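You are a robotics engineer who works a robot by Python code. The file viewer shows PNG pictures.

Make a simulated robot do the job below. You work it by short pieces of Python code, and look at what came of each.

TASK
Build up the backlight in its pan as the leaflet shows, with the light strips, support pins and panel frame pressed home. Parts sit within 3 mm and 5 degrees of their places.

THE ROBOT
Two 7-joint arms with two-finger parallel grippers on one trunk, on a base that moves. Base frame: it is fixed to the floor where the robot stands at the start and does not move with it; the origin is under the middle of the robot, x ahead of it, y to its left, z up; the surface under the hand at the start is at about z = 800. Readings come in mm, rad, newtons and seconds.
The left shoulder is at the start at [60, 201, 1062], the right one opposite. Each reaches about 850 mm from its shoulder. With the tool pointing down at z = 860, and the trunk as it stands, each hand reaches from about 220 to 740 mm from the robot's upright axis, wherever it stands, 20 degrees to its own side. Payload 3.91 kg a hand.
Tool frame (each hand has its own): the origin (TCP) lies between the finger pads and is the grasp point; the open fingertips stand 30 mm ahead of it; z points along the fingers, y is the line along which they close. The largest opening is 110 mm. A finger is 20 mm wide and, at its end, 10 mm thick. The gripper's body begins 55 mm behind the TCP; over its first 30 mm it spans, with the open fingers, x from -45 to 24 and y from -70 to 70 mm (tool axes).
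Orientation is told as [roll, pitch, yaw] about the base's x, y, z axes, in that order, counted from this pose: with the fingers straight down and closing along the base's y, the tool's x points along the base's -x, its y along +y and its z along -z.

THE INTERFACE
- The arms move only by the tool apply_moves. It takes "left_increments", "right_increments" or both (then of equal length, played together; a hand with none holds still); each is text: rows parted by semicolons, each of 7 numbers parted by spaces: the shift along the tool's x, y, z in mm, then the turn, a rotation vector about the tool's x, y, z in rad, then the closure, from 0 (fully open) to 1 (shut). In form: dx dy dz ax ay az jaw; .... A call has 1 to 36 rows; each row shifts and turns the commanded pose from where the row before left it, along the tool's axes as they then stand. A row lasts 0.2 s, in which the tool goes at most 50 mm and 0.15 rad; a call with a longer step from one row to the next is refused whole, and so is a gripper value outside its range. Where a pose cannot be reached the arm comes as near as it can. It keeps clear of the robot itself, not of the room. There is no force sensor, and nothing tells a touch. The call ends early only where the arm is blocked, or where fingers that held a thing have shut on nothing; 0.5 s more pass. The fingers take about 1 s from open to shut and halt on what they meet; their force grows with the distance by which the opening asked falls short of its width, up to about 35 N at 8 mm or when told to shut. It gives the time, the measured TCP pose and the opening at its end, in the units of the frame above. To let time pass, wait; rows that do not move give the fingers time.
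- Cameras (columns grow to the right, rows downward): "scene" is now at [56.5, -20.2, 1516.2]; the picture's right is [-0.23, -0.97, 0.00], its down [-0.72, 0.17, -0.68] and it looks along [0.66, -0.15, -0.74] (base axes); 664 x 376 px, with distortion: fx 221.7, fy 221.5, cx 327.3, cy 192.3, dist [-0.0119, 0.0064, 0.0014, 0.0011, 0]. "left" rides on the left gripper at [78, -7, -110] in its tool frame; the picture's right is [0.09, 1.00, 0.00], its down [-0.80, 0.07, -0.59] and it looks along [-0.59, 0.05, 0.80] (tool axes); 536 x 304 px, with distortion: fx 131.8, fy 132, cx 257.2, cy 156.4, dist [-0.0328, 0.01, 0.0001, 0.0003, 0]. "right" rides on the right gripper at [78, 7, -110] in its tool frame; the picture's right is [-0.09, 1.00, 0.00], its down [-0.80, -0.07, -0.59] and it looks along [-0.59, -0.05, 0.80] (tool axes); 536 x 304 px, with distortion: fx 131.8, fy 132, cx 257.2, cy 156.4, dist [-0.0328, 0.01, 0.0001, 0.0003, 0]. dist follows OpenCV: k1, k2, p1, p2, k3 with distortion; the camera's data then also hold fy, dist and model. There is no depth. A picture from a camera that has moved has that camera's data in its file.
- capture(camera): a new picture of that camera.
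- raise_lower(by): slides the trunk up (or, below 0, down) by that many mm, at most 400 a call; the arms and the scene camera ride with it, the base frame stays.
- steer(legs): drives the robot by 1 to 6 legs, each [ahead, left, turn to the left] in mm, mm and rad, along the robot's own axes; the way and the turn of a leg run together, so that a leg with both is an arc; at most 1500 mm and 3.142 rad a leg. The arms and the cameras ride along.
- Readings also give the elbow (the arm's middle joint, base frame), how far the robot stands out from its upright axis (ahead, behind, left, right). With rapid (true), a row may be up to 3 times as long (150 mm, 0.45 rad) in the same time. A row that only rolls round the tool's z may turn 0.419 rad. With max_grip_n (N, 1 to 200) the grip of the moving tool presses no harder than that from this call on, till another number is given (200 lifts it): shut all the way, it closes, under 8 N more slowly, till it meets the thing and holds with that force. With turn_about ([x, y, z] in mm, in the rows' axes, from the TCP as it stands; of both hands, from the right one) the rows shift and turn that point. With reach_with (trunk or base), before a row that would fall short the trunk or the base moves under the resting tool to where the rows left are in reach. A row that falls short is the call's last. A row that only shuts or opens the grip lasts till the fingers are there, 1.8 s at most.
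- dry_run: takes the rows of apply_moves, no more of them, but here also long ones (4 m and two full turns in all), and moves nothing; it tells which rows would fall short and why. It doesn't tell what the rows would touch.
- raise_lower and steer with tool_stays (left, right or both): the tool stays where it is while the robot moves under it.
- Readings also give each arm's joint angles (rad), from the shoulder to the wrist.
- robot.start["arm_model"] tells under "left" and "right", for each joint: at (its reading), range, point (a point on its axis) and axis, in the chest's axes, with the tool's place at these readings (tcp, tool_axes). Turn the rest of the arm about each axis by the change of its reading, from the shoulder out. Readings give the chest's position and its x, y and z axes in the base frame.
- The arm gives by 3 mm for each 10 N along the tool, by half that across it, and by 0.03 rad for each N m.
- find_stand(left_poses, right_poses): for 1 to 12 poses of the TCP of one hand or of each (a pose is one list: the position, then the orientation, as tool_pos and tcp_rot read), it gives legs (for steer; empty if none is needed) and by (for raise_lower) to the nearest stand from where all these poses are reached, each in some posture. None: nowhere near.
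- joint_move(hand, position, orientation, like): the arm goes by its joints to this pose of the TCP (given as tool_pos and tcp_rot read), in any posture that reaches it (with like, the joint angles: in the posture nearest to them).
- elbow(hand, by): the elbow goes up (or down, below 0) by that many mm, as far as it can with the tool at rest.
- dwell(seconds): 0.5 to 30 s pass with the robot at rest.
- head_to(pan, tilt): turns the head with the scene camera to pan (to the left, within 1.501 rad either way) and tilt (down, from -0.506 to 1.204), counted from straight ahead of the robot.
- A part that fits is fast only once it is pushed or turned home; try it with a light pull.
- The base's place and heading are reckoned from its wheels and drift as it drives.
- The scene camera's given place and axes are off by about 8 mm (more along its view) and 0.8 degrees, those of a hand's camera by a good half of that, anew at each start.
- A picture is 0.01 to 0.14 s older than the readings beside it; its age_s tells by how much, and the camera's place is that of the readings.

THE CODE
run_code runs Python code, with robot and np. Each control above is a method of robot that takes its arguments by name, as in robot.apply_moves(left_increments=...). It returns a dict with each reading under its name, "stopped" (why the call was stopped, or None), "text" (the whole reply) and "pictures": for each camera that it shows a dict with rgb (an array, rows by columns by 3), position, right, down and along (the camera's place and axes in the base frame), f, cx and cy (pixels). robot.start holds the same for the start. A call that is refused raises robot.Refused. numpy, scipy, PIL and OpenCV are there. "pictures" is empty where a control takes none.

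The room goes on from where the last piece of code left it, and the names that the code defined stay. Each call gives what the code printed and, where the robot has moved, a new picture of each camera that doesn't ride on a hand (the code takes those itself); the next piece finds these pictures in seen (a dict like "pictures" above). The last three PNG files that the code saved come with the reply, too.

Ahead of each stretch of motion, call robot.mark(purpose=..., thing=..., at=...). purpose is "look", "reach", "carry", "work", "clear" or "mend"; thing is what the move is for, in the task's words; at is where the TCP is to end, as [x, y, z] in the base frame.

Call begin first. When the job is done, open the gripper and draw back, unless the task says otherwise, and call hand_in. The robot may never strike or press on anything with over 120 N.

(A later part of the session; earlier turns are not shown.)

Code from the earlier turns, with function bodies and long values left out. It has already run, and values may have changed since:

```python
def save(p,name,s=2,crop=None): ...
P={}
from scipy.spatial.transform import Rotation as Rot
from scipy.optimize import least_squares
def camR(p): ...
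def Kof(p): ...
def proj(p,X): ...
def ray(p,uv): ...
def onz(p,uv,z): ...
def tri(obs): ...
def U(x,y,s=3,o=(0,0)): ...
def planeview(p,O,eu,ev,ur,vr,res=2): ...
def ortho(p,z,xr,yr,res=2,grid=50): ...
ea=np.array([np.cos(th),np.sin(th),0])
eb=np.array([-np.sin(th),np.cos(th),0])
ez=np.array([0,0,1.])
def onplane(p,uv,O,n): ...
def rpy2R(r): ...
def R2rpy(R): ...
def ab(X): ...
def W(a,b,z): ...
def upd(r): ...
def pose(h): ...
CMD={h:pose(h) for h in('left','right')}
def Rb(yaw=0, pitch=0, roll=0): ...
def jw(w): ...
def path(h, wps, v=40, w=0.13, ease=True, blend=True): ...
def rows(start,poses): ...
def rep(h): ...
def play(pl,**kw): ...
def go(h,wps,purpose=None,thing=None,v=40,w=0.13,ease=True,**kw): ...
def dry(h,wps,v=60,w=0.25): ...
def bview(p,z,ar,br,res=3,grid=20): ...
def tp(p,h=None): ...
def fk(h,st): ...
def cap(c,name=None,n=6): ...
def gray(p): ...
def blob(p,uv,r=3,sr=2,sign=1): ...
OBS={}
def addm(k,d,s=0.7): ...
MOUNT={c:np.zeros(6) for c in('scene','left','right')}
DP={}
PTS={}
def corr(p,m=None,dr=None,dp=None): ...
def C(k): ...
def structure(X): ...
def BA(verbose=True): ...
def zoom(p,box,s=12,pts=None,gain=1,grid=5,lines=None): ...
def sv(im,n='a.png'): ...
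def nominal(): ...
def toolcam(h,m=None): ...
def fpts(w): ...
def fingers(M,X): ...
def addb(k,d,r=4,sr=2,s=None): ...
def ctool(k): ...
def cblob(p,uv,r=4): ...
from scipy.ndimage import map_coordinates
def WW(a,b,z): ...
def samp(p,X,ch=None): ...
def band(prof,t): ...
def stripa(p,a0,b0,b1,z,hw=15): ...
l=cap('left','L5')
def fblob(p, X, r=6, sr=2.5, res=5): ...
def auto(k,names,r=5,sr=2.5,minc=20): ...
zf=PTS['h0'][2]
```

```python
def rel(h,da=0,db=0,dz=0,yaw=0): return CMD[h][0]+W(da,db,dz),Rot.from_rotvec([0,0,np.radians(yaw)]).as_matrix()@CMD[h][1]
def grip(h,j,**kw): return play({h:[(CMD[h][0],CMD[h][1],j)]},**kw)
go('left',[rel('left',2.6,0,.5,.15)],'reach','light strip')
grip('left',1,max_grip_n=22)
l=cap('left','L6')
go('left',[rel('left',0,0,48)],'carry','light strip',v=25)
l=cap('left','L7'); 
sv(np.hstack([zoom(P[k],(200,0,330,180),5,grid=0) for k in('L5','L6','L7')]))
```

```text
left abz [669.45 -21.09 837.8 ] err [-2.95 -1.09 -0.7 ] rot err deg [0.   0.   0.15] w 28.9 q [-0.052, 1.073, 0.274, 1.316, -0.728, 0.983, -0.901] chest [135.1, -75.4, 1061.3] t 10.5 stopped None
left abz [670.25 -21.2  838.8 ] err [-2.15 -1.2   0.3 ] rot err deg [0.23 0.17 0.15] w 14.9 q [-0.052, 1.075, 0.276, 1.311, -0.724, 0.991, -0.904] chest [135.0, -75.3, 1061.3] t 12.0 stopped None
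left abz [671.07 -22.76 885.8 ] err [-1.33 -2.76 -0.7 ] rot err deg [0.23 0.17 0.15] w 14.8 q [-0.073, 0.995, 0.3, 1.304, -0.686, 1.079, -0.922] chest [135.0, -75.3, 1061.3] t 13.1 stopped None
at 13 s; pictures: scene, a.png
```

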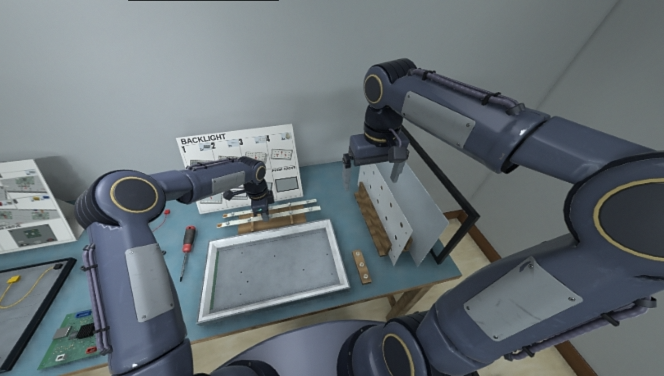

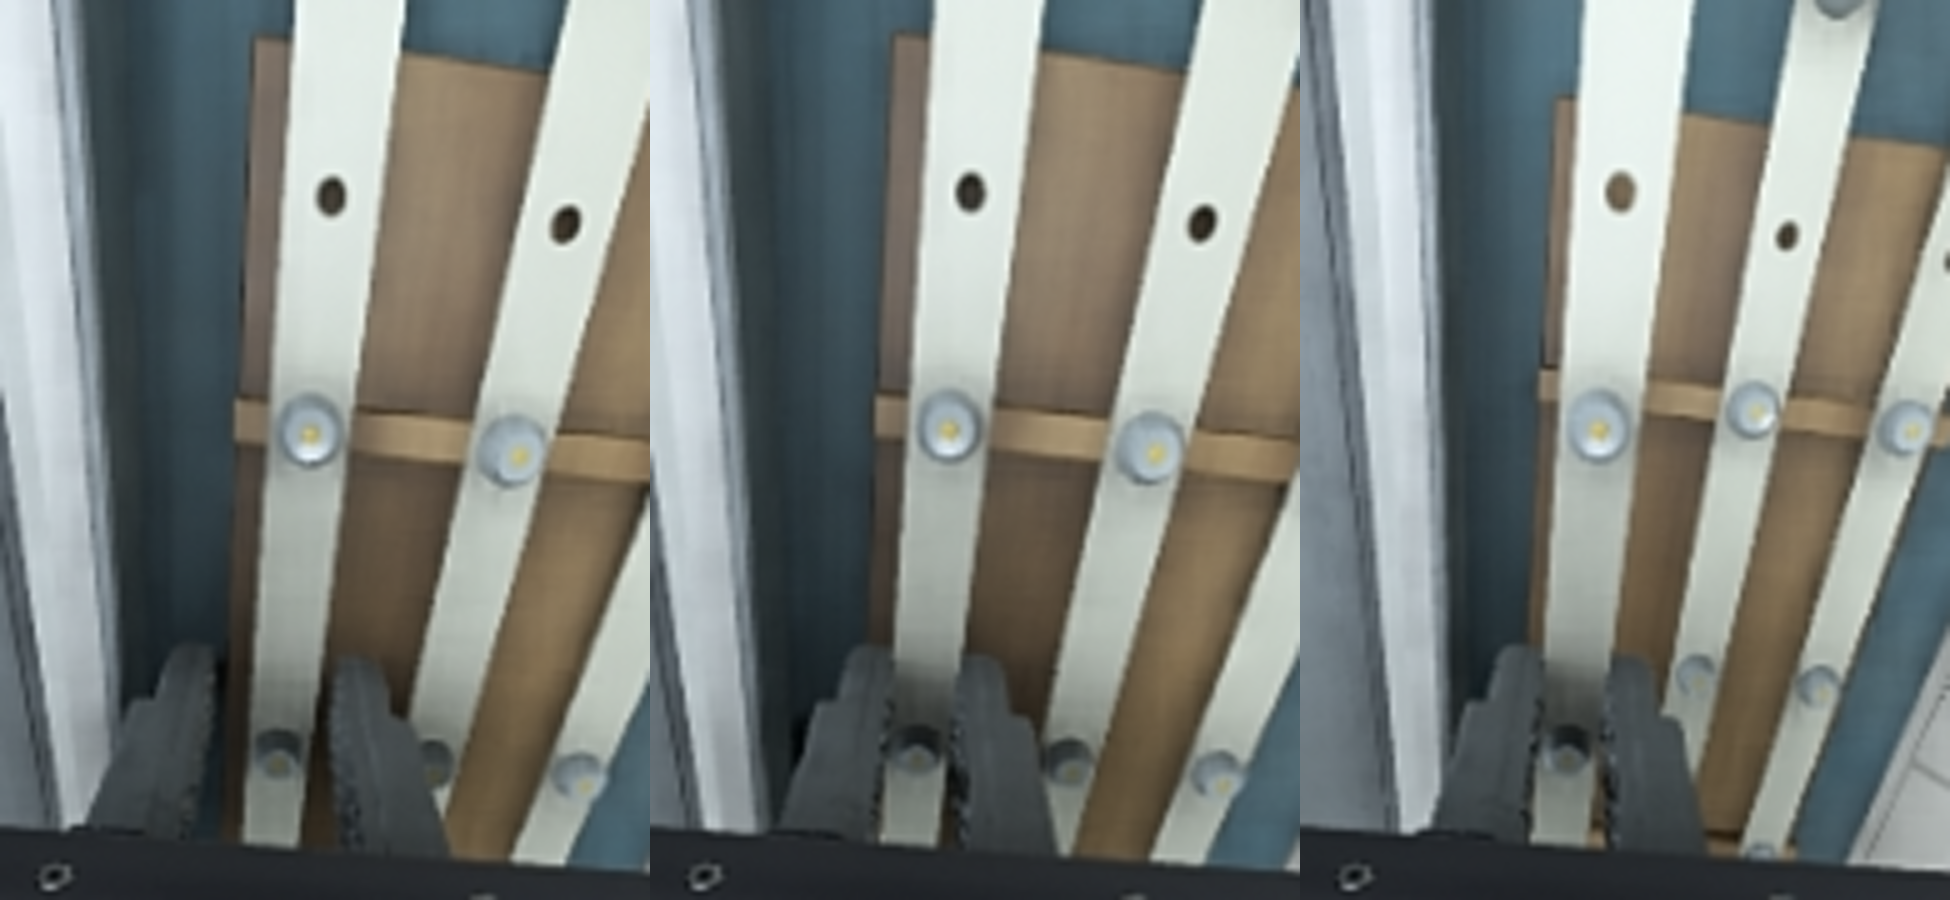

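```python
go('left',[(W(470,-20,884),Rb(-89.9)),(W(440,-20,872),None),(W(434,-20,849),None,None,20)],'carry','light strip')
l=cap('left','L8'); save(l,'a.png',3)
def loc(k,names=('h0','h1','h2'),quiet=False):
    # refine this picture's pose against known points
    DP[k]=np.zeros(6)
    for it in range(2):
        p=C(k);o={}
        for n in names:
            X,c=fblob(p,PTS[n],5,3 if it==0 else 1.5)
            if X is not None and c>20: o[n]=proj(p,X)
        Xs=np.array([PTS[n] for n in o]);uv=np.array(list(o.values()));s=np.array([.15 if n[0]!='p' else .5 for n in o])[:,None]
        f=lambda x:np.r_[((proj(corr(P[k],None,None,x),Xs)-uv)/s).ravel(),x/np.array([.8]*3+[.0015]*3)]
        sol=least_squares(f,np.zeros(6),loss='soft_l1',f_scale=2,x_scale=[1,1,1,.002,.002,.002]);DP[k]=sol.x
    for n,ss in zip(o,s): OBS[k,n]=(o[n],ss[0])
    if not quiet: print('loc',k,list(o),'res',(sol.fun[:-6].reshape(-1,2)*s).ravel(),'dp',ab(sol.x[:3]),np.degrees(ab(sol.x[3:])),'tool',ab(ctool(k)[0]))
def fblob(p,X,r=6,sr=2.5,res=5):
    c=ab(X);n=int((r+sr+1)*res);t=np.arange(-n,n+1)/res
    G=WW(c[0]+t[:,None],c[1]+t[None,:],c[2]); uv=proj(p,X)
    if not(4<uv[0]<p['rgb'].shape[1]-5 and 4<uv[1]<p['rgb'].shape[0]-5): return None,0
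    if p['cam']=='left' and uv[1]>160 and 165-(uv[1]-163)*.9-5<uv[0]<345+(uv[1]-175): return None,0
    uvs=proj(p,G);g=map_coordinates(gray(p),[uvs[...,1],uvs[...,0]],order=1,mode='nearest')
    q,cc=blob({'f32':g[...,None]},(n,n),int(r*res),int(sr*res))
    if q is None: return None,0
    return W(c[0]+(q[1]-n)/res,c[1]+(q[0]-n)/res,c[2]),cc
def stripmeas(k,row,z=None,xh=94.5):
    p=C(k);t,R=ctool(k);z=t[2]-26 if z is None else z
    g=t+R@[xh,0,26];g[2]=z;X,c=fblob(p,g,5,3);h=ab(X); tb=ab(t)
    bs=[(82,92),(48,64),(14,28),(-4,10),(-66,-54)]
    aa=[np.mean(stripa(p,h[0],b0,b1,z,13)) for b0,b1 in bs[:4]];bb=[np.mean(b) for b in bs[:4]]
    sl,a0=np.polyfit(bb,aa,1); pl=ab(PTS['pl%d'%row]);pr=ab(PTS['pr%d'%row])
    print('hole-peg',h-pl,'centres',np.array(aa)-pl[0],'right end off %.2f'%(a0+sl*pr[1]-pr[0]),'tool',tb,'rot',np.degrees(ab(Rot.from_matrix(R@Rb(-90).T).as_rotvec())))
    return h-pl,a0+sl*pr[1]-pr[0]
loc('L8',['h0','h1','pl1','pl2','sl1','sl2']);stripmeas('L8',0)
sv(bview(C('L8'),zf,(370,640),(-80,110),5,10),'b.png')
```

```text
left abz [433.02 -21.4  851.5 ] err [-0.98 -1.4   2.5 ] rot err deg [-0.23  0.17 -0.1 ] w 14.8 q [-0.243, 0.707, 0.176, 2.224, -0.922, 0.555, -0.325] chest [135.6, -75.9, 1062.3] t 15.3 stopped None
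loc L8 ['h0', 'h1', 'pl1', 'pl2'] res [ 0.01  0.02  0.02 -0.02  0.14 -0.21 -0.33 -0.16] dp [ 0.06  0.9  -0.62] [0.03 0.02 0.02] tool [432.55 -22.13 852.11]
hole-peg [ 0.25 -0.71 16.4 ] centres [ 0.38  0.17 -0.09 -0.23] right end off -1.75 tool [432.55 -22.13 852.11] rot [-0.16  0.23 -0.1 ]
at 15 s; pictures: scene, a.png, b.png
```

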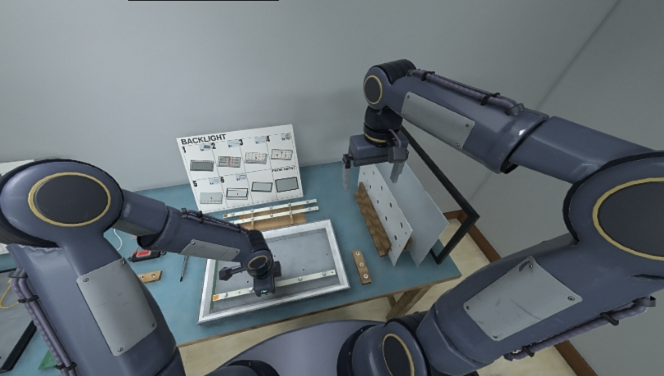

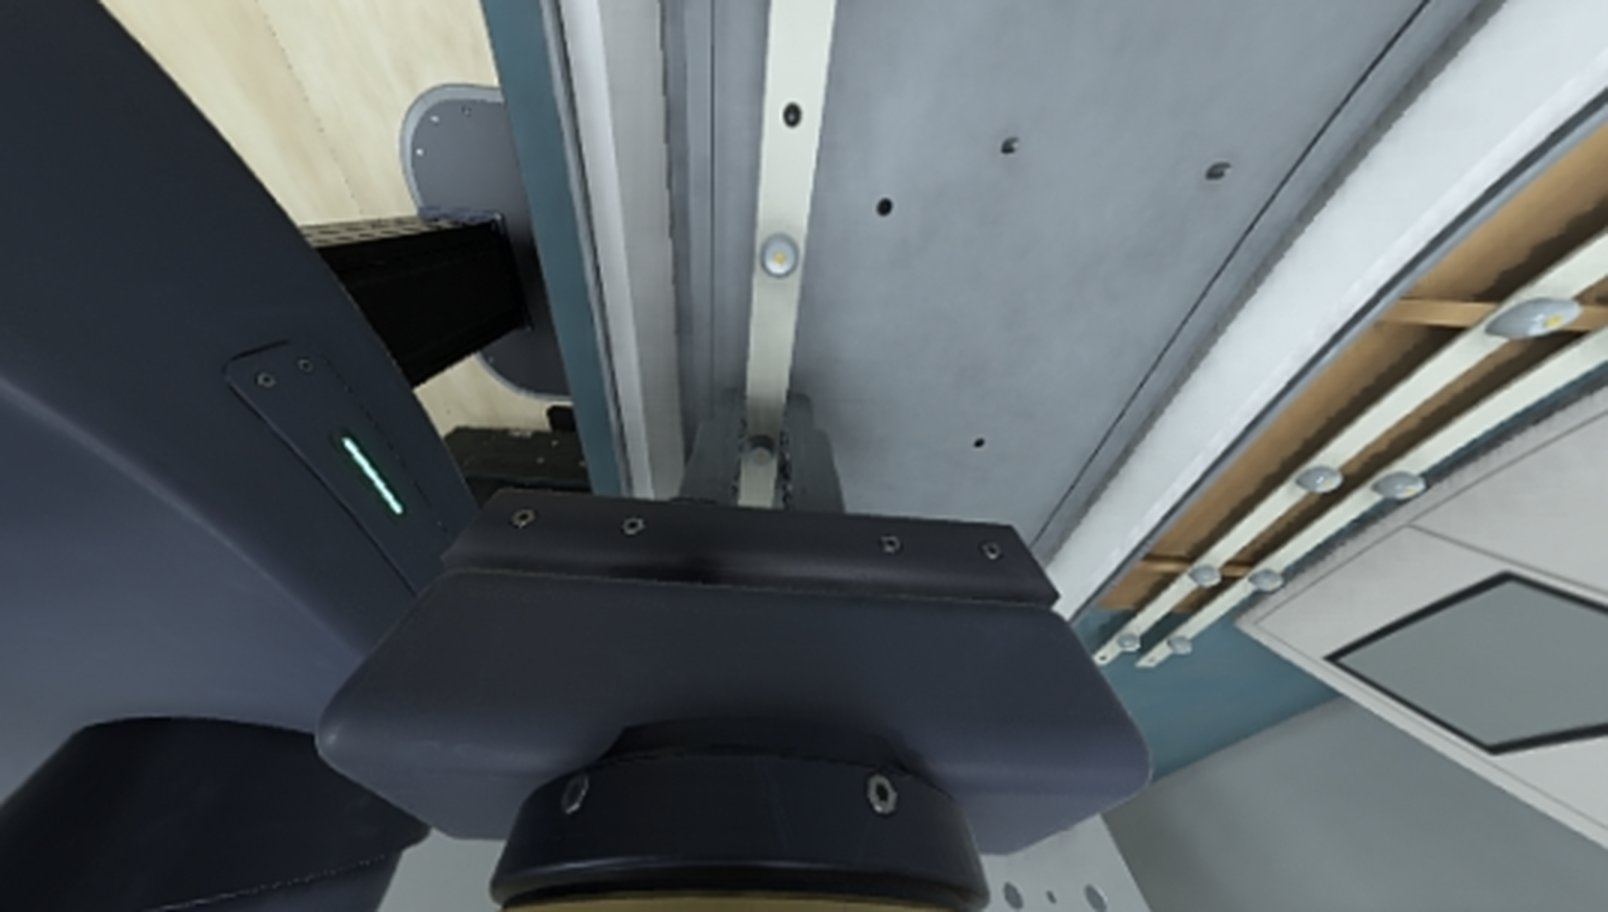

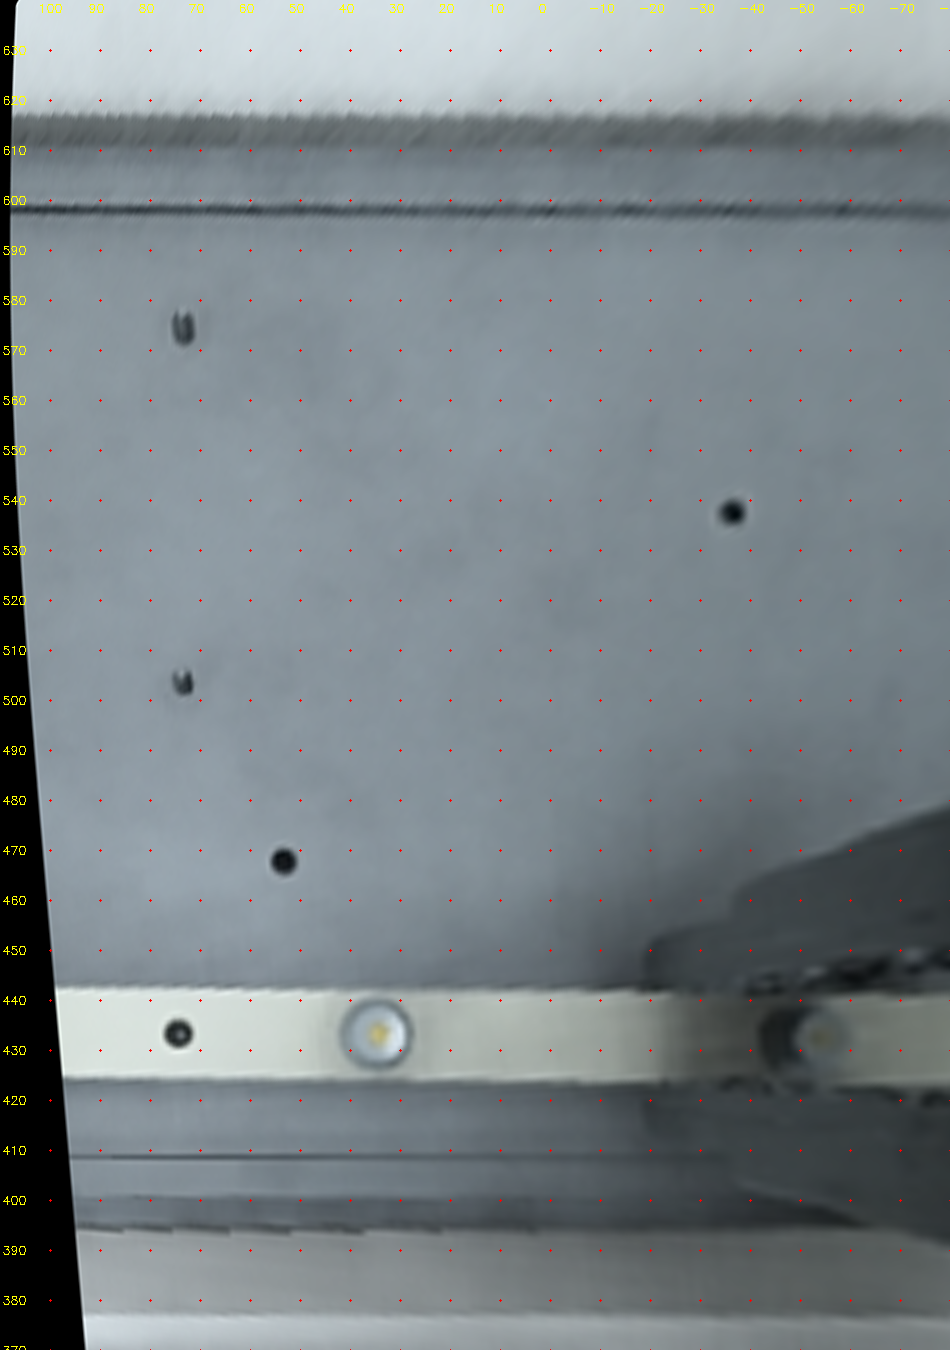

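```python
def darkline(p,a0,b0,b1,z,hw=4):
    t=np.arange(-hw,hw,.1)+a0; bb=np.linspace(b0,b1,40); pr=samp(p,WW(t[:,None],bb[None,:],z)).mean(1); d=np.linspace(pr[:5].mean(),pr[-5:].mean(),len(t))-pr; d=np.maximum(d-.4*d.max(),0); return (d*t).sum()/d.sum()
for a0 in(408.7,598): print(np.array([darkline(C('L8'),a0,b,b+20,zf) for b in(70,50,30,10,-10,-40,-80,-120)]))
go('left',[rel('left',.4,.7,-8,.38)],'carry','light strip',v=8)
l=cap('left','L9');loc('L9',['h0','h1','pl1','pl2']);stripmeas('L9',0)
cap('right','R9');cap('scene','S9')
for k,k0 in(('R9','R3'),('S9','S3')):
    p=dict(C(k0));p['f32']=P[k]['f32'];p['rgb']=P[k]['rgb'];z=ctool('L9')[0][2]-26.5
    print(k,np.array([np.mean(stripa(p,432.7,b,b+30,z))-432.7 for b in(-220,-170,-135,45,80)]))
    sv(bview(p,z,(370,640),(-260,180),3,20),k[0]+'.png')
sv(bview(C('L9'),zf+4,(410,480),(40,100),10,10),'b.png')
```

```text
[408.66 408.66 408.7  408.68 408.59 408.35 409.15 407.44]
[598.04 598.   597.95 597.85 597.87 597.88 597.8  597.8 ]
left abz [432.74 -22.05 842.8 ] err [-1.66 -2.75  1.8 ] rot err deg [-0.12  0.34  0.15] w 14.8 q [-0.25, 0.733, 0.15, 2.22, -0.948, 0.529, -0.298] chest [135.7, -75.9, 1062.3] t 16.0 stopped None
loc L9 ['h0', 'h1', 'pl1', 'pl2'] res [ 0.    0.01  0.01 -0.02  0.08 -0.24 -0.36 -0.06] dp [-0.63  0.34 -1.13] [0.01 0.05 0.01] tool [433.37 -21.58 842.69]
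hole-peg [ 0.23 -0.12  6.97] centres [0.23 0.29 0.37 0.37] right end off 0.86 tool [433.37 -21.58 842.69] rot [-0.15  0.21  0.4 ]
R9 [ 1.05  0.76  0.51 -1.45 -0.58]
S9 [1.83 1.27 1.44 0.41 0.41]
at 16 s; pictures: scene, R.png, S.png, b.png
```

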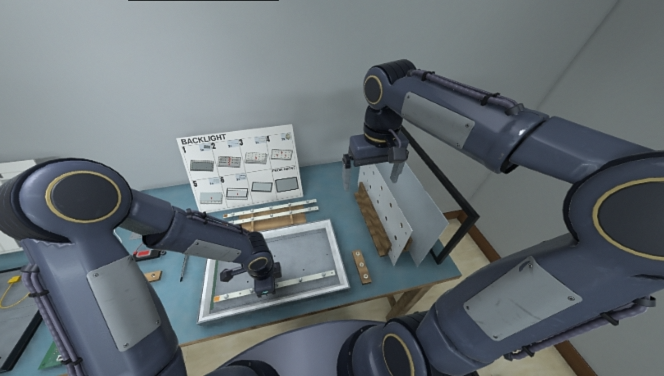

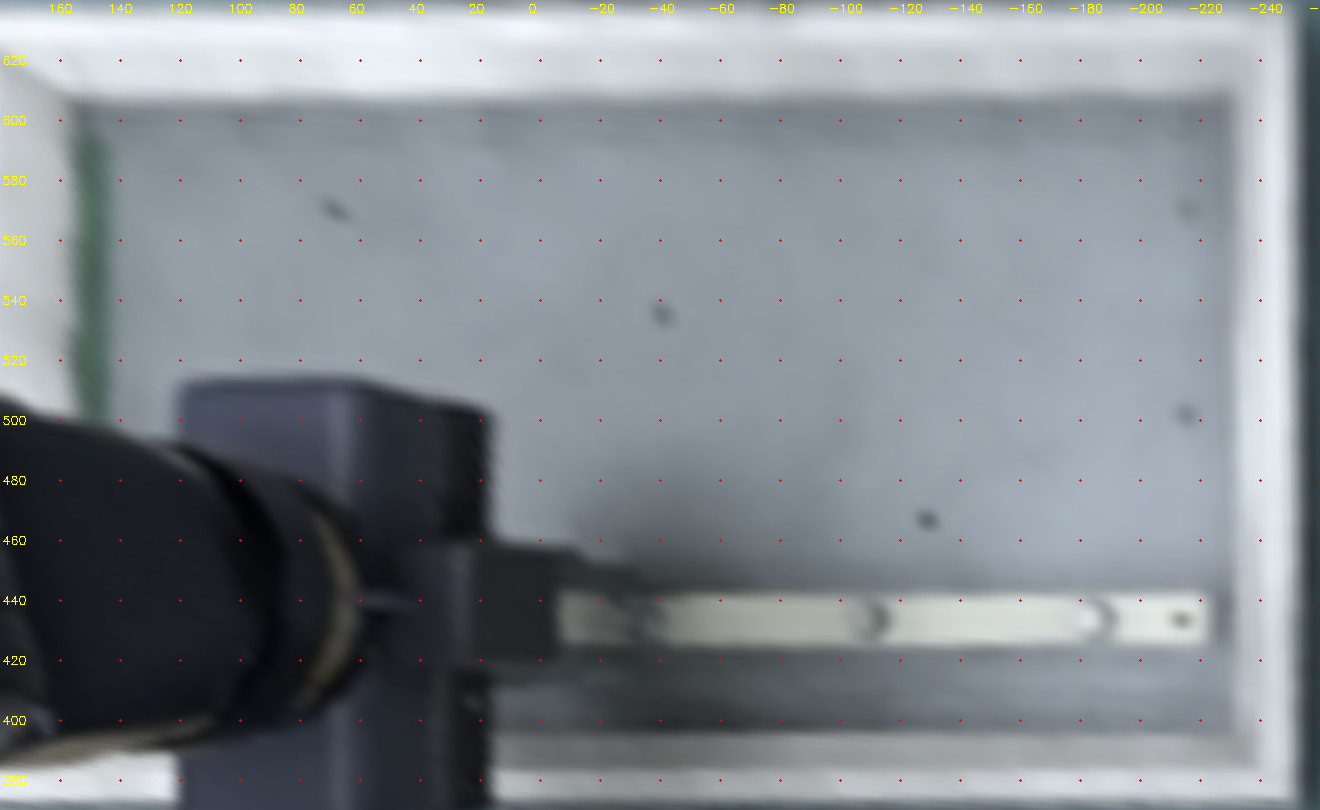

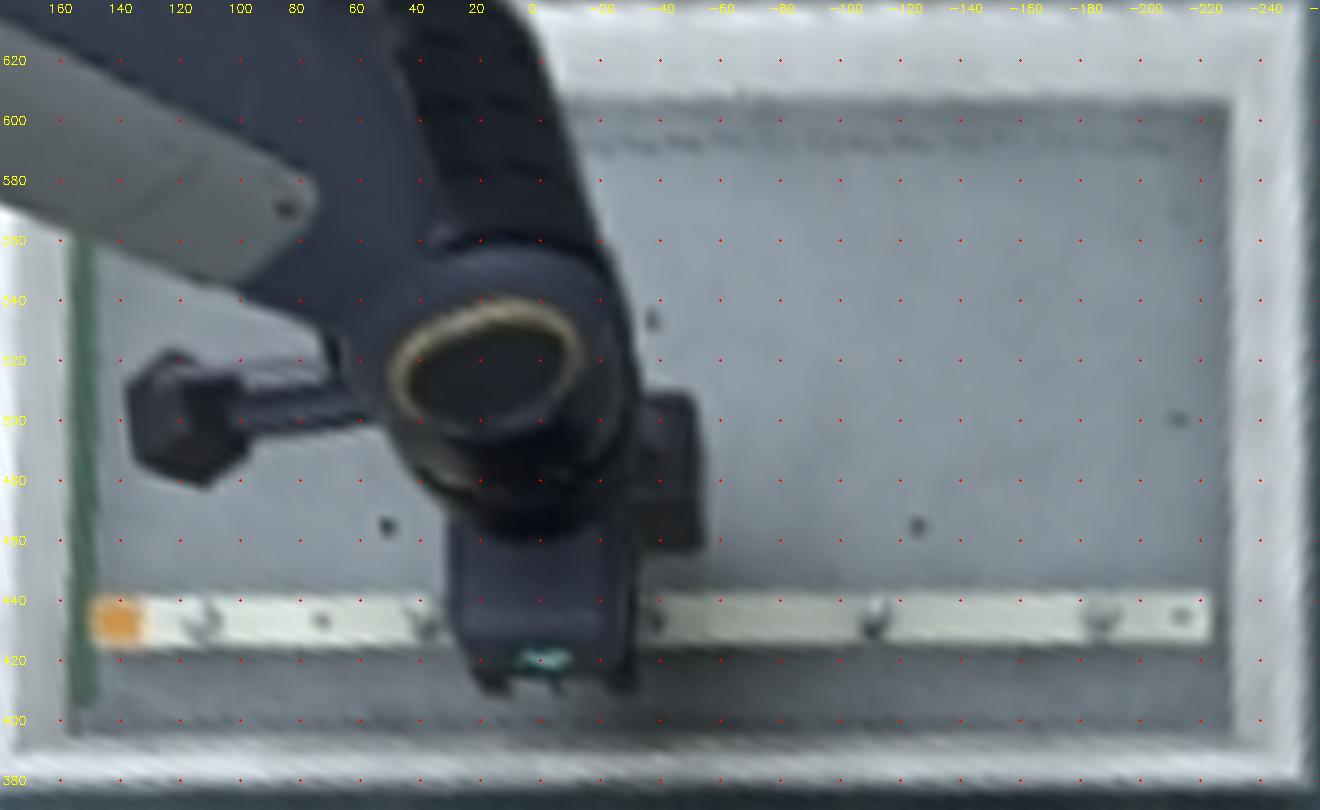

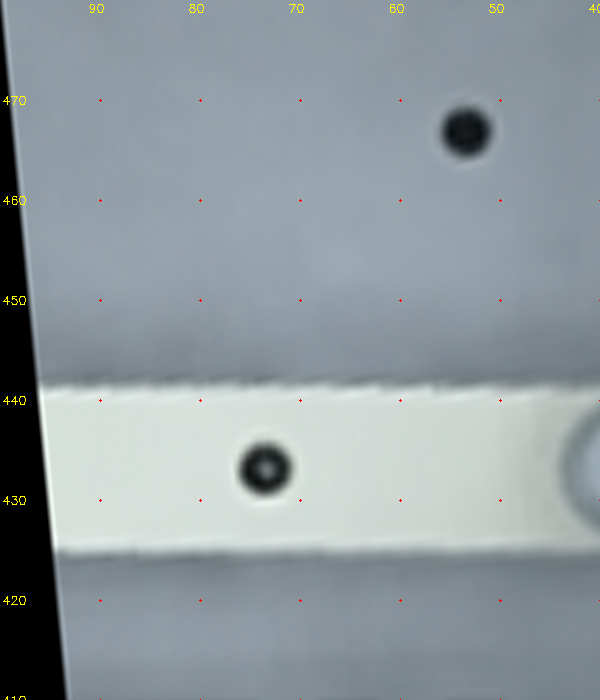

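```python
go('left',[rel('left',-.4,0,-1.5,-.13),rel('left',-.4,0,-6,-.13)],'carry','light strip',v=3,ease=False)
l=cap('left','L10');loc('L10',['h0','h1','pl1','pl2']);stripmeas('L10',0)
def far(k,k0,row,z):
    p=dict(C(k0));p['f32']=P[k]['f32'];p['rgb']=P[k]['rgb'];a0=ab(PTS['pl%d'%row])[0]
    print(k,np.array([np.mean(stripa(p,a0,b,b+30,z))-a0 for b in(-220,-170,-135,45,80)])); return p
cap('right','R10');cap('scene','S10');z=ctool('L10')[0][2]-26.5
far('R10','R3',0,z);far('S10','S3',0,z)
sv(bview(C('L10'),zf+4,(410,480),(-70,100),10,10),'b.png')
```

```text
left abz [431.29 -22.8  839.9 ] err [-2.71 -3.5   4.9 ] rot err deg [0.34 0.23 0.11] w 14.9 q [-0.267, 0.745, 0.134, 2.224, -0.967, 0.518, -0.272] chest [135.5, -76.0, 1062.4] t 16.8 stopped None
loc L10 ['h0', 'h1', 'pl1', 'pl2'] res [ 0.05  0.   -0.08  0.    0.25 -0.39 -0.34 -0.09] dp [-0.65  0.94 -0.92] [ 0.04  0.05 -0.03] tool [431.62 -21.43 839.47]
hole-peg [-1.85  0.43  3.75] centres [-1.87 -1.72 -1.51 -1.42] right end off -0.15 tool [431.62 -21.43 839.47] rot [0.33 0.08 0.52]
R10 [-0.08 -0.48 -0.82  3.13 -5.07]
S10 [-0.67 -0.46 -1.03 -1.01 -0.66]
at 17 s; pictures: scene, b.png
```

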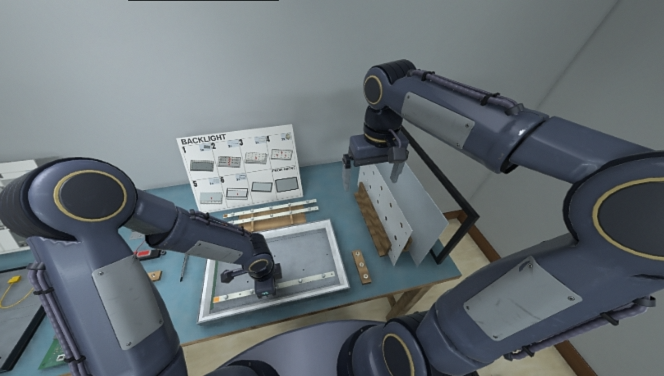

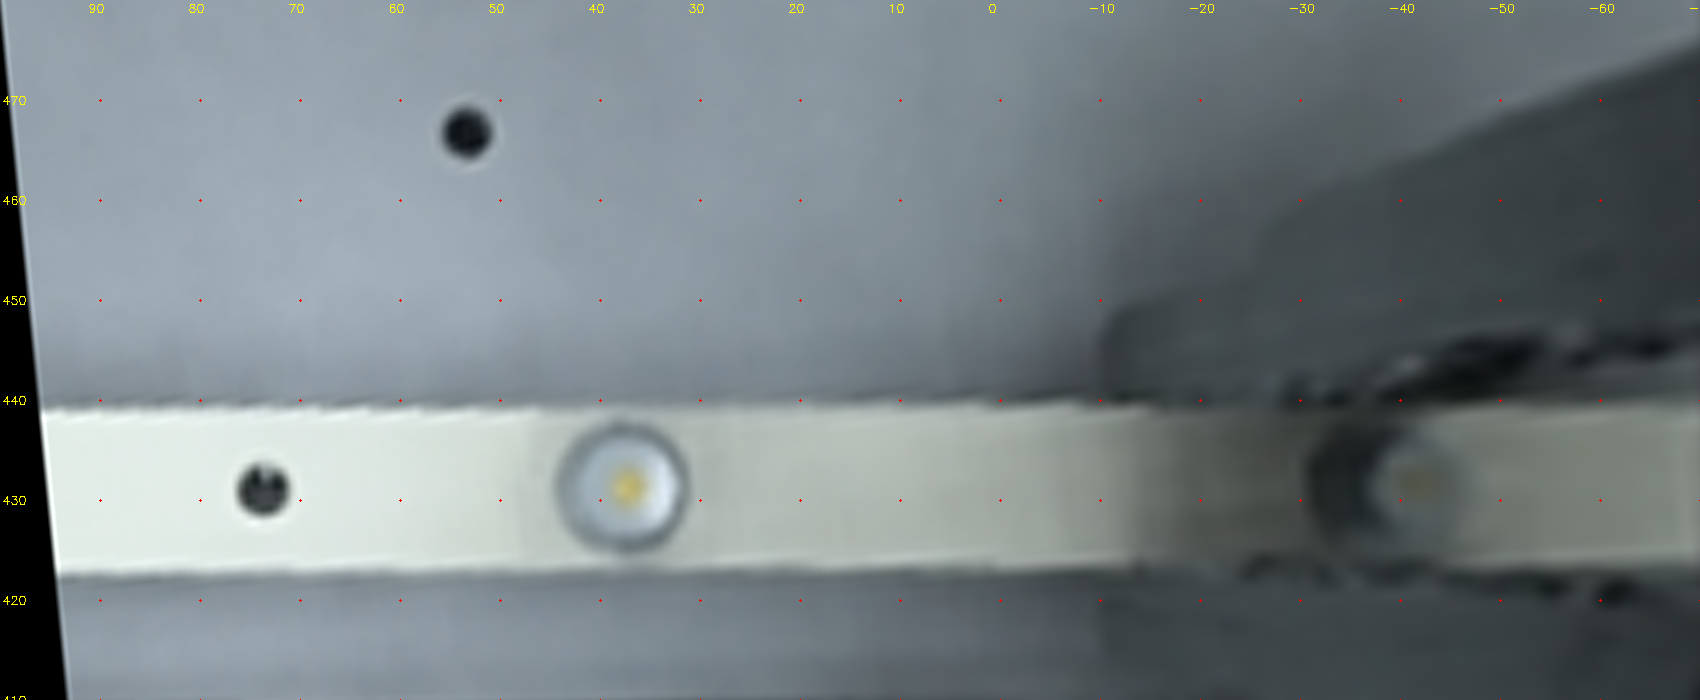

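```python
go('left',[rel('left',1.3,0,1.5,-.3)],'carry','light strip',v=3,ease=False)
l=cap('left','L11');loc('L11',['h0','h1','pl1','pl2']);stripmeas('L11',0)
cap('right','R11');cap('scene','S11');z=ctool('L11')[0][2]-26.5
far('R11','R3',0,z);far('S11','S3',0,z)
sv(bview(C('L11'),zf+4,(410,480),(-70,100),10,10),'b.png')
for k in('L6','L7','L8','L9','L10','L11'): print(k,blob(P[k],(264,38),7,2),cblob(P[k],(259.5,86),3))
```

```text
left abz [432.53 -21.68 838.7 ] err [-2.77 -2.38  2.2 ] rot err deg [-0.17  0.29  0.06] w 14.8 q [-0.253, 0.745, 0.141, 2.222, -0.962, 0.517, -0.291] chest [135.6, -75.8, 1062.2] t 17.3 stopped None
loc L11 ['h0', 'h1', 'pl1', 'pl2'] res [ 0.    0.03  0.01 -0.04  0.26 -0.17 -0.25  0.02] dp [ 0.35  0.01 -0.6 ] [0.01 0.01 0.01] tool [432.79 -21.35 839.23]
hole-peg [-0.22  0.1   3.51] centres [-0.16 -0.18 -0.22 -0.24] right end off -0.38 tool [432.79 -21.35 839.23] rot [-0.24  0.33  0.11]
R11 [-0.07 -0.21 -0.43  4.24 -1.46]
S11 [-0.26 -0.13 -0.56  0.58  0.73]
L6 (array([263.61,  37.99]), np.float32(191.80556)) (array([259.36,  85.65]), np.float32(75.33333))
L7 (array([263.57,  38.04]), np.float32(142.91669)) (array([259.33,  85.64]), np.float32(78.08333))
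L8 (array([263.61,  37.91]), np.float32(180.33334)) (array([259.33,  85.61]), np.float32(72.66666))
L9 (array([263.59,  37.85]), np.float32(194.8611)) (array([259.31,  85.6 ]), np.float32(72.5))
L10 (array([263.38,  37.66]), np.float32(195.8611)) (array([259.11,  85.95]), np.float32(88.58333))
L11 (array([263.29,  37.72]), np.float32(187.94446)) (array([259.09,  85.95]), np.float32(86.41666))
at 17 s; pictures: scene, b.png
```

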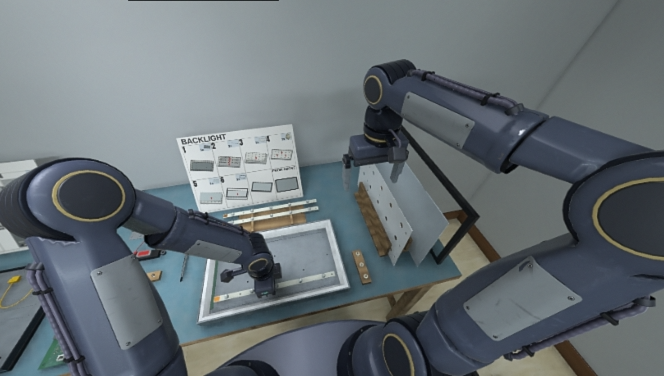

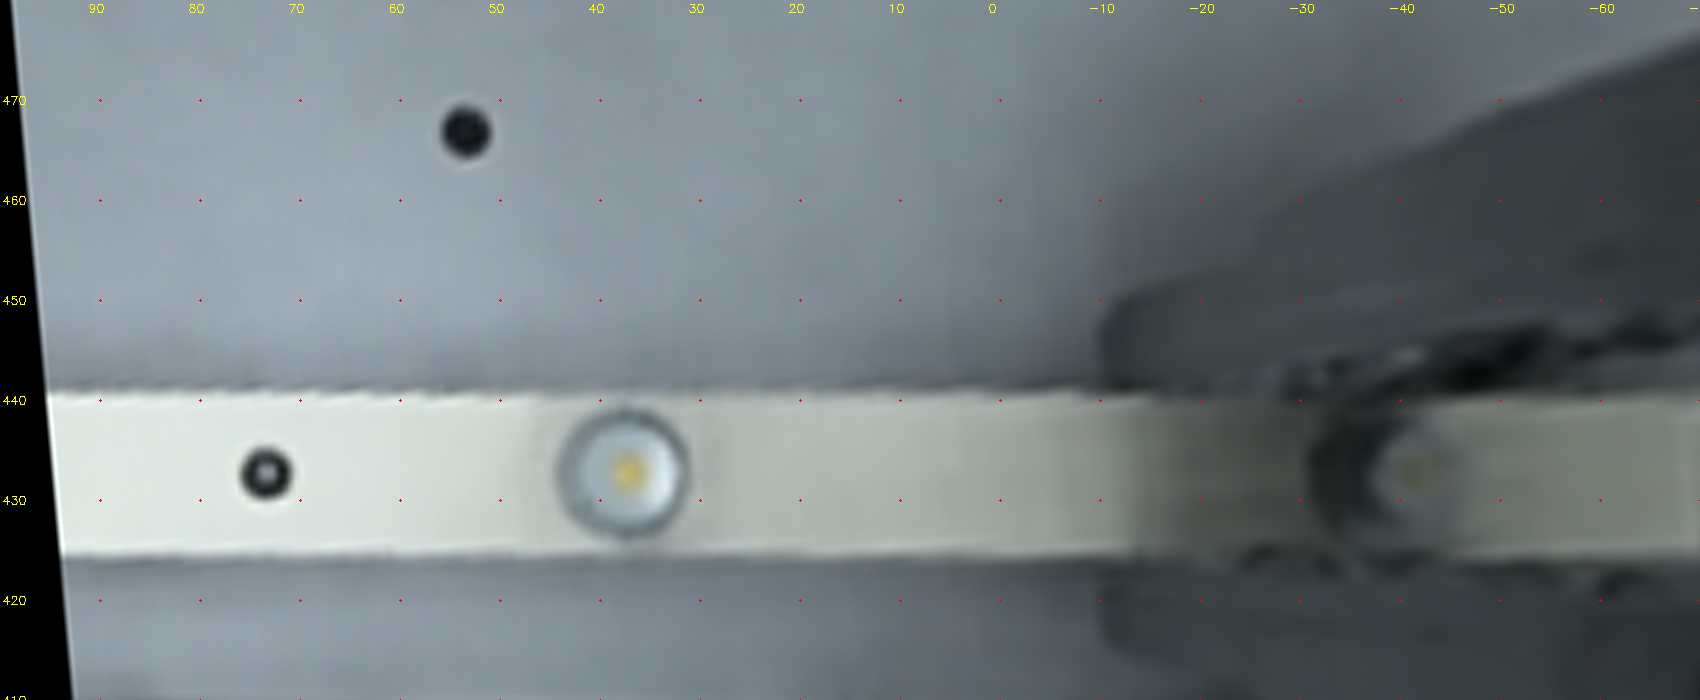

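```python
robot.mark(purpose='clear',thing='light strip',at=[float(x) for x in CMD['left'][0]])
grip('left',jw(24))
cap('left','L12');loc('L12',['h0','h1','pl1','pl2']);stripmeas('L12',0,811)
def swid(k,a0,b0,b1,z=811): e=stripa(C(k),a0,b0,b1,z,13); return e[1]-e[0]
print([swid(k,432.7,48,64) for k in('L9','L11','L12')],swid('L5',669.5,48,64,812.7))
go('left',[rel('left',0,-25,13)+(jw(24),),rel('left',0,-50,13)+(jw(10),),rel('left',0,-50,8)+(1,4)],'reach','light strip',v=20)
cap('left','L13');loc('L13',['h1','h2'])
sv(np.vstack([bview(C(k),811,(410,480),(-120,100),8,10) for k in('L12','L13')]),'b.png')
def led(k,X):
    p=C(k);uv=cblob(P[k],proj(p,X),3)[0];return ab(onz(p,uv,X[2]))
print(led('L11',W(432.7,38,818)),led('L12',W(432.7,38,818)),led('L13',W(432.7,38,818)))
print(led('L11',W(432.7,-36,818)),led('L12',W(432.7,-36,818)),led('L13',W(432.7,-36,818)))
```

```text
left abz [433.91 -21.54 838.4 ] err [-1.39 -2.24  1.9 ] rot err deg [-0.11  0.17  0.06] w 23.9 q [-0.255, 0.747, 0.141, 2.218, -0.962, 0.518, -0.291] chest [135.7, -75.9, 1062.3] t 18.1 stopped None
loc L12 ['h0', 'h1', 'pl1', 'pl2'] res [ 0.01  0.04 -0.03 -0.04  0.2  -0.23  0.   -0.11] dp [ 0.29  0.56 -0.27] [0.03 0.   0.01] tool [433.81 -21.81 838.92]
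hole-peg [-0.26 -0.05  1.28] centres [-0.   -0.1  -0.05 -0.12] right end off -0.24 tool [433.81 -21.81 838.92] rot [-0.21  0.25  0.09]
[np.float64(16.450272783177468), np.float64(16.125783363120263), np.float64(15.77251167648177)] 16.219061872961674
left abz [433.29 -71.38 844.9 ] err [-2.01 -2.08  0.4 ] rot err deg [-0.06  0.11  0.24] w 0.1 q [-0.363, 0.806, 0.192, 2.138, -0.895, 0.579, -0.22] chest [135.6, -76.0, 1062.3] t 19.5 stopped None
loc L13 ['h1'] res [ 0.01 -0.  ] dp [0.1  0.17 0.02] [ 0.01 -0.    0.  ] tool [433.23 -71.   846.08]
[432.61  37.79 818.  ] [432.63  38.09 818.  ] [432.03  38.81 818.  ]
[432.44 -38.43 818.  ] [432.39 -37.26 818.  ] [431.84 -36.79 818.  ]
at 20 s; pictures: scene, b.png
```

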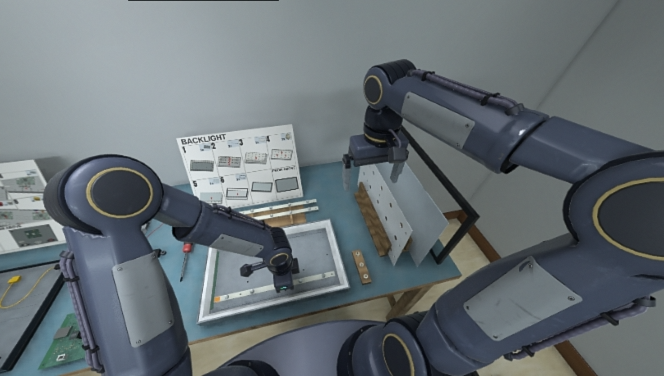

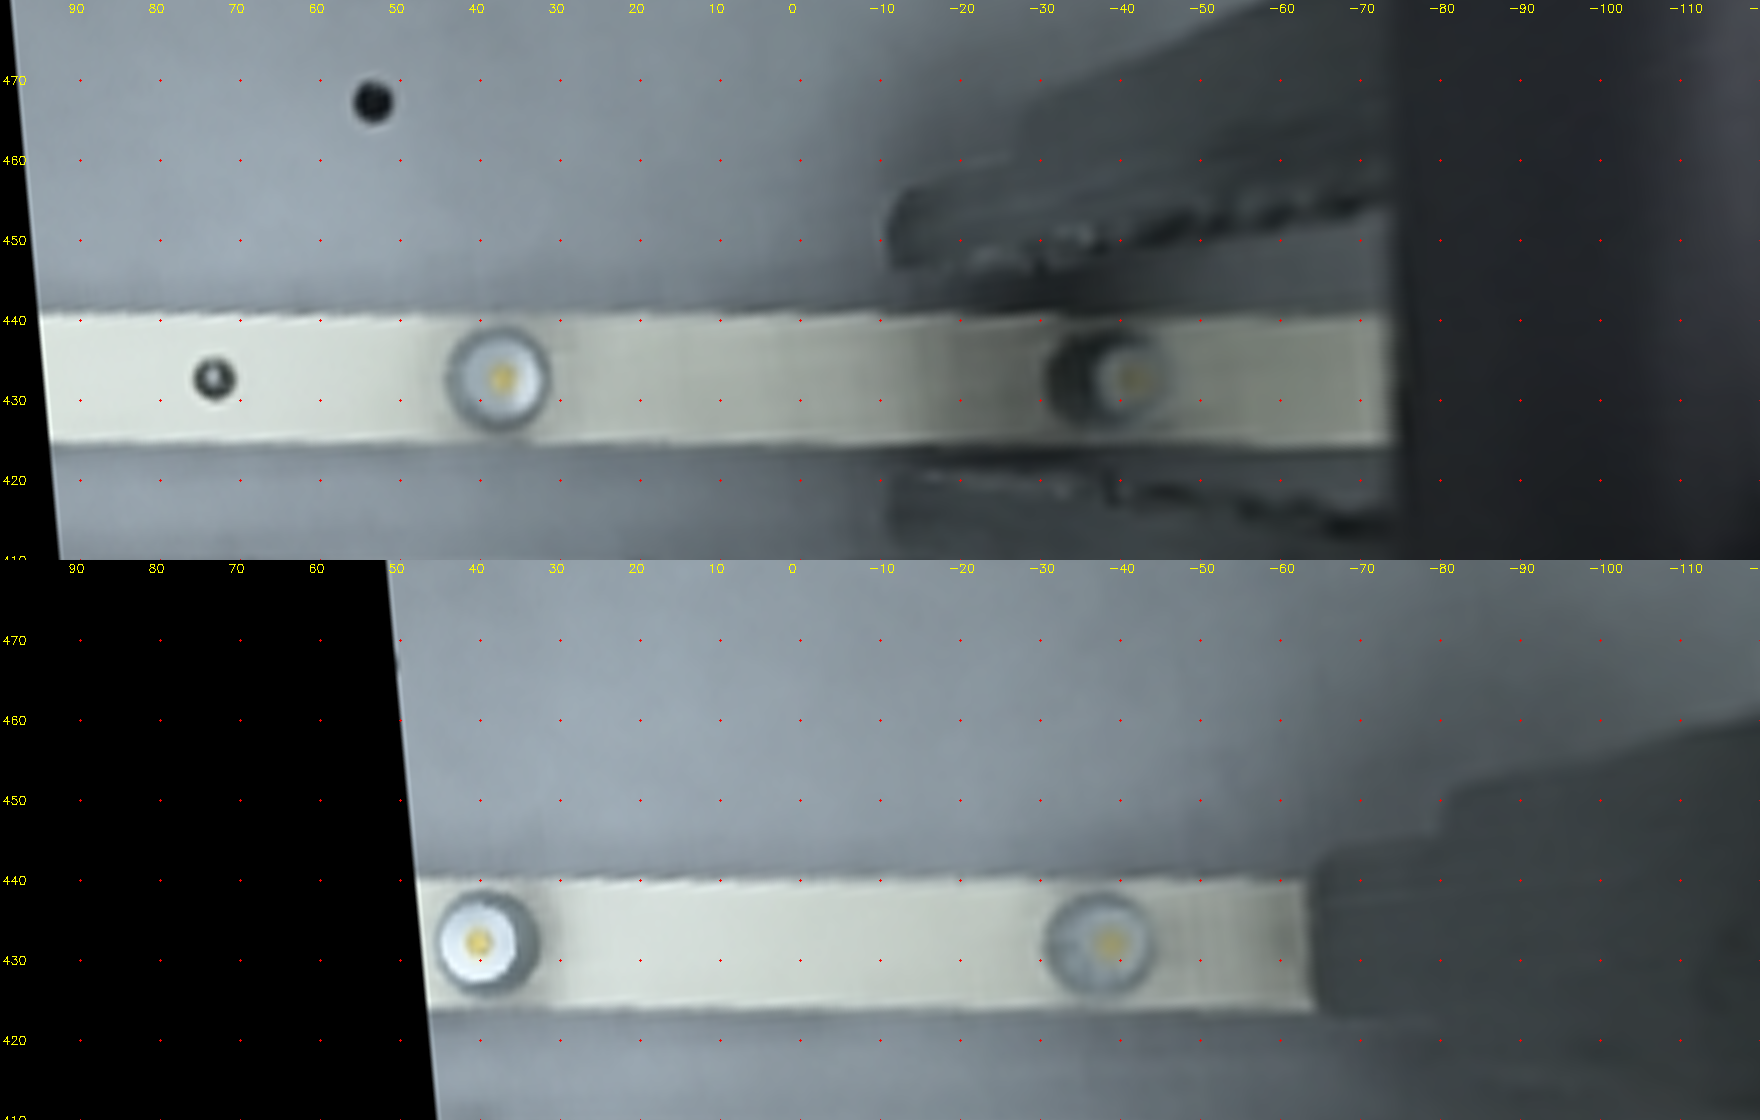

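```python
ps=path('left',[rel('left',0,0,-16.5)],v=6,ease=False); ps+=[ps[-1]]
robot.mark(purpose='work',thing='light strip',at=[float(x) for x in W(433,-71,840)])
play({'left':ps})
cap('left','L14');loc('L14',['h1']);cap('right','R14');cap('scene','S14')
print(led('L14',W(432.7,-36,818)))
far('R14','R3',0,810);p=far('S14','S3',0,810)
sv(np.vstack([bview(C(k),811,(410,480),(-120,100),8,10) for k in('L13','L14')]),'b.png')
```

```text
left abz [434.03 -70.54 840.  ] err [-1.27 -1.24 12.  ] rot err deg [ 0.11 -0.17  0.06] w 0.1 q [-0.374, 0.826, 0.175, 2.135, -0.915, 0.562, -0.204] chest [133.5, -75.6, 1063.3] t 20.5 stopped None
loc L14 ['h1'] res [-0.   -0.03] dp [-0.15  0.83 -0.34] [0.03 0.01 0.01] tool [434.26 -71.89 839.48]
[433.27 -36.36 818.  ]
R14 [ 1.04  0.9   0.92 -6.39 -2.91]
S14 [1.44 1.29 1.02 1.43 1.48]
at 20 s; pictures: scene, b.png
```

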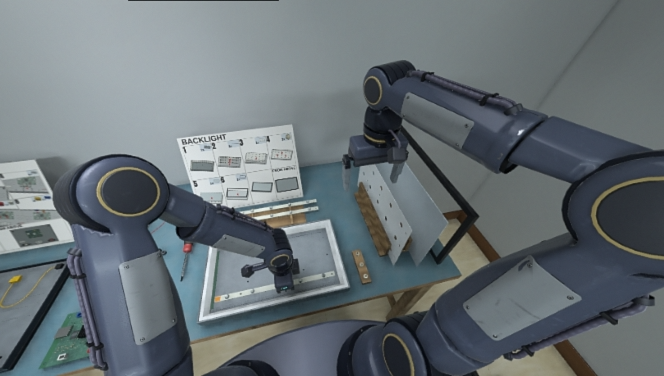

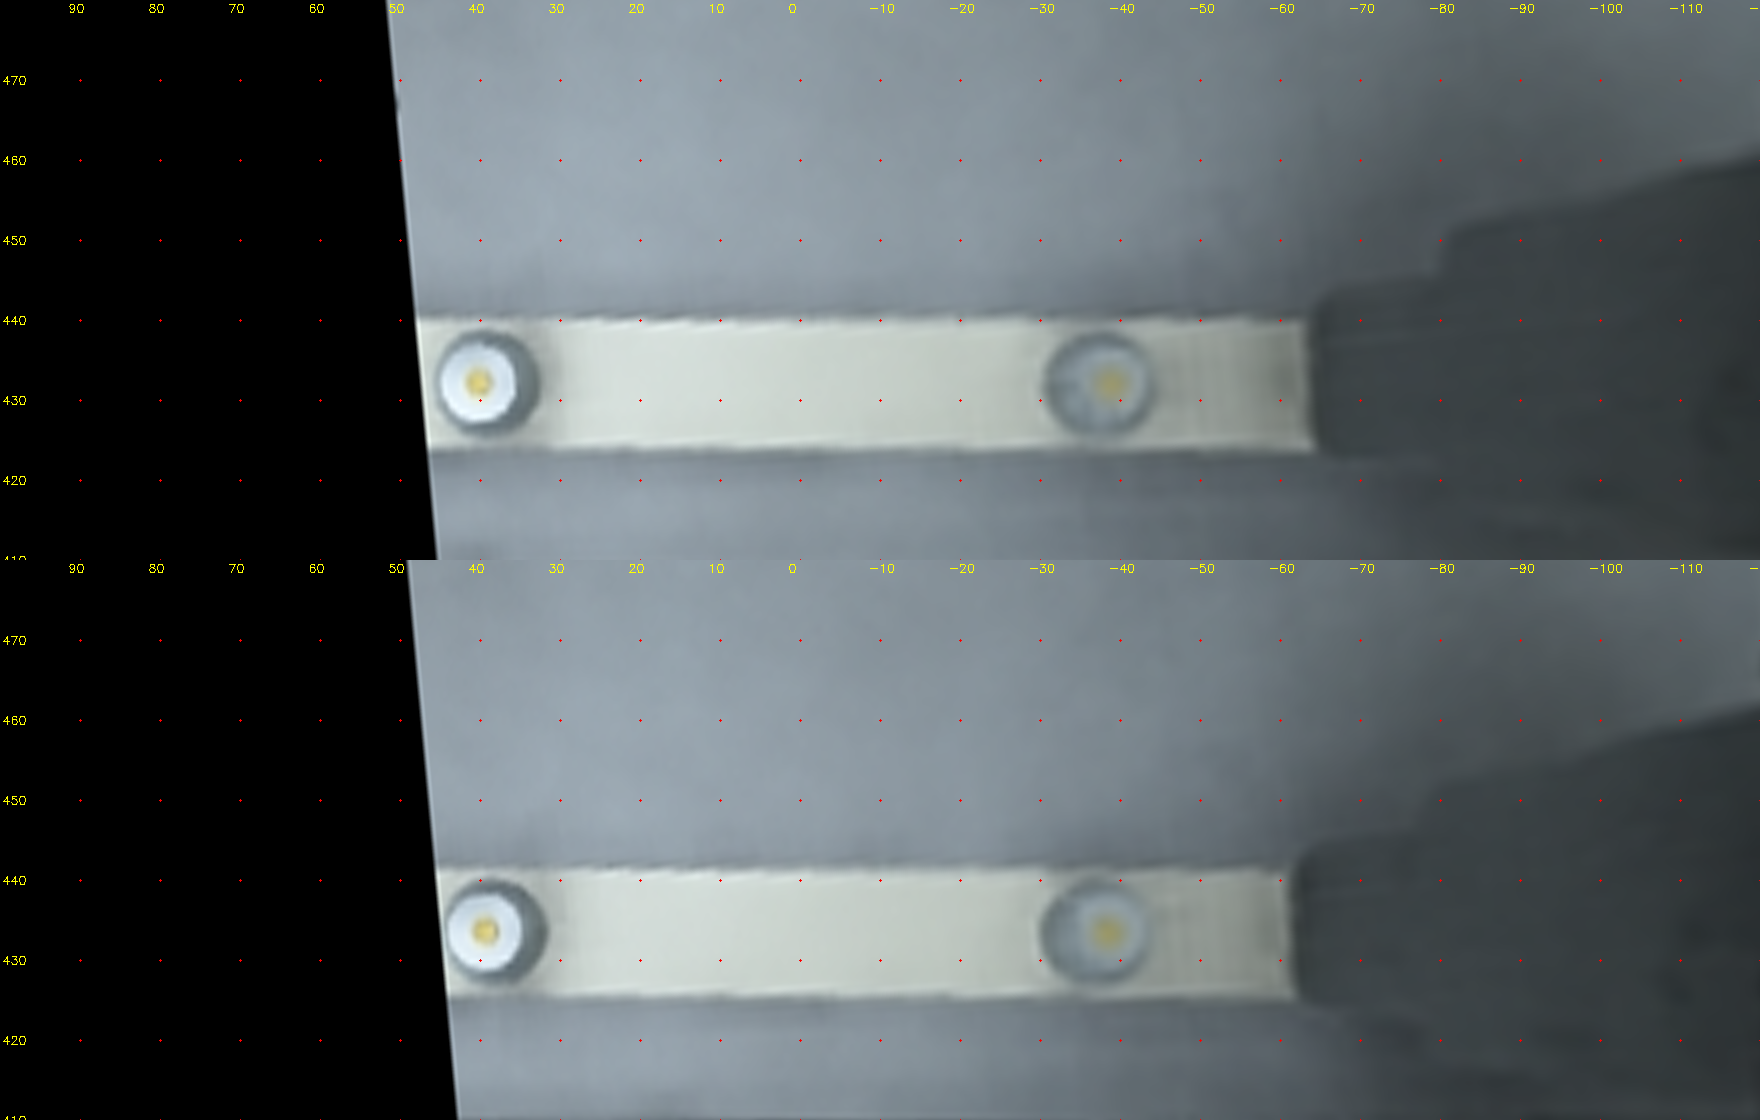

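```python
go('left',[rel('left',-.5,0,14)],'work','light strip',v=14,ease=False)
grip('left',jw(22))
go('left',[rel('left',0,0,-7.5)],v=8,ease=False)
grip('left',1,max_grip_n=3)
cap('left','L15');loc('L15',['h1'])
go('left',[rel('left',0,0,8)],v=3,ease=False)
cap('left','L16');loc('L16',['h1'])
for k in('L14','L15','L16'): print(led(k,W(432.7,38,818)),led(k,W(432.7,-36,818)),swid(k,432.7,0,25))
sv(np.vstack([bview(C(k),811,(410,480),(-120,100),8,10) for k in('L15','L16')]),'b.png')
```

```text
left abz [433.51 -72.47 843.3 ] err [-1.29 -3.17  1.3 ] rot err deg [-0.11  0.11  0.18] w 0.1 q [-0.368, 0.813, 0.187, 2.136, -0.899, 0.574, -0.216] chest [133.6, -75.8, 1062.8] t 21.3 stopped None
left abz [433.39 -72.54 842.9 ] err [-1.41 -3.24  0.9 ] rot err deg [-0.12  0.17  0.18] w 22.0 q [-0.368, 0.815, 0.185, 2.136, -0.899, 0.572, -0.215] chest [133.6, -75.8, 1063.1] t 22.2 stopped None
left abz [432.43 -72.28 839.8 ] err [-2.37 -2.98  5.3 ] rot err deg [-0.11 -0.    0.18] w 21.8 q [-0.372, 0.826, 0.173, 2.136, -0.915, 0.557, -0.206] chest [133.4, -75.2, 1063.1] t 22.7 stopped None
left abz [432.25 -72.55 839.8 ] err [-2.55 -3.25  5.3 ] rot err deg [-0.11 -0.    0.18] w 16.6 q [-0.374, 0.826, 0.173, 2.136, -0.913, 0.559, -0.204] chest [133.3, -75.1, 1062.8] t 27.9 stopped None
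loc L15 ['h1'] res [-0.01 -0.03] dp [-0.24  0.69 -0.37] [0.02 0.02 0.01] tool [433.18 -71.27 839.36]
left abz [432.9  -71.27 843.8 ] err [-1.9  -1.97  1.3 ] rot err deg [-0.    0.11  0.18] w 0.1 q [-0.37, 0.812, 0.183, 2.142, -0.901, 0.571, -0.213] chest [133.9, -75.1, 1062.8] t 33.6 stopped None
loc L16 ['h1'] res [-0.03  0.02] dp [-0.69 -0.93 -0.23] [-0.02  0.02 -0.02] tool [432.17 -70.69 843.41]
[433.51  37.93 818.  ] [433.27 -36.36 818.  ] 15.617091810565114
[432.69  38.51 818.  ] [432.54 -36.4  818.  ] 15.822403454848939
[432.65  38.53 818.  ] [432.44 -36.31 818.  ] 15.815201801798366
at 34 s; pictures: scene, b.png
```

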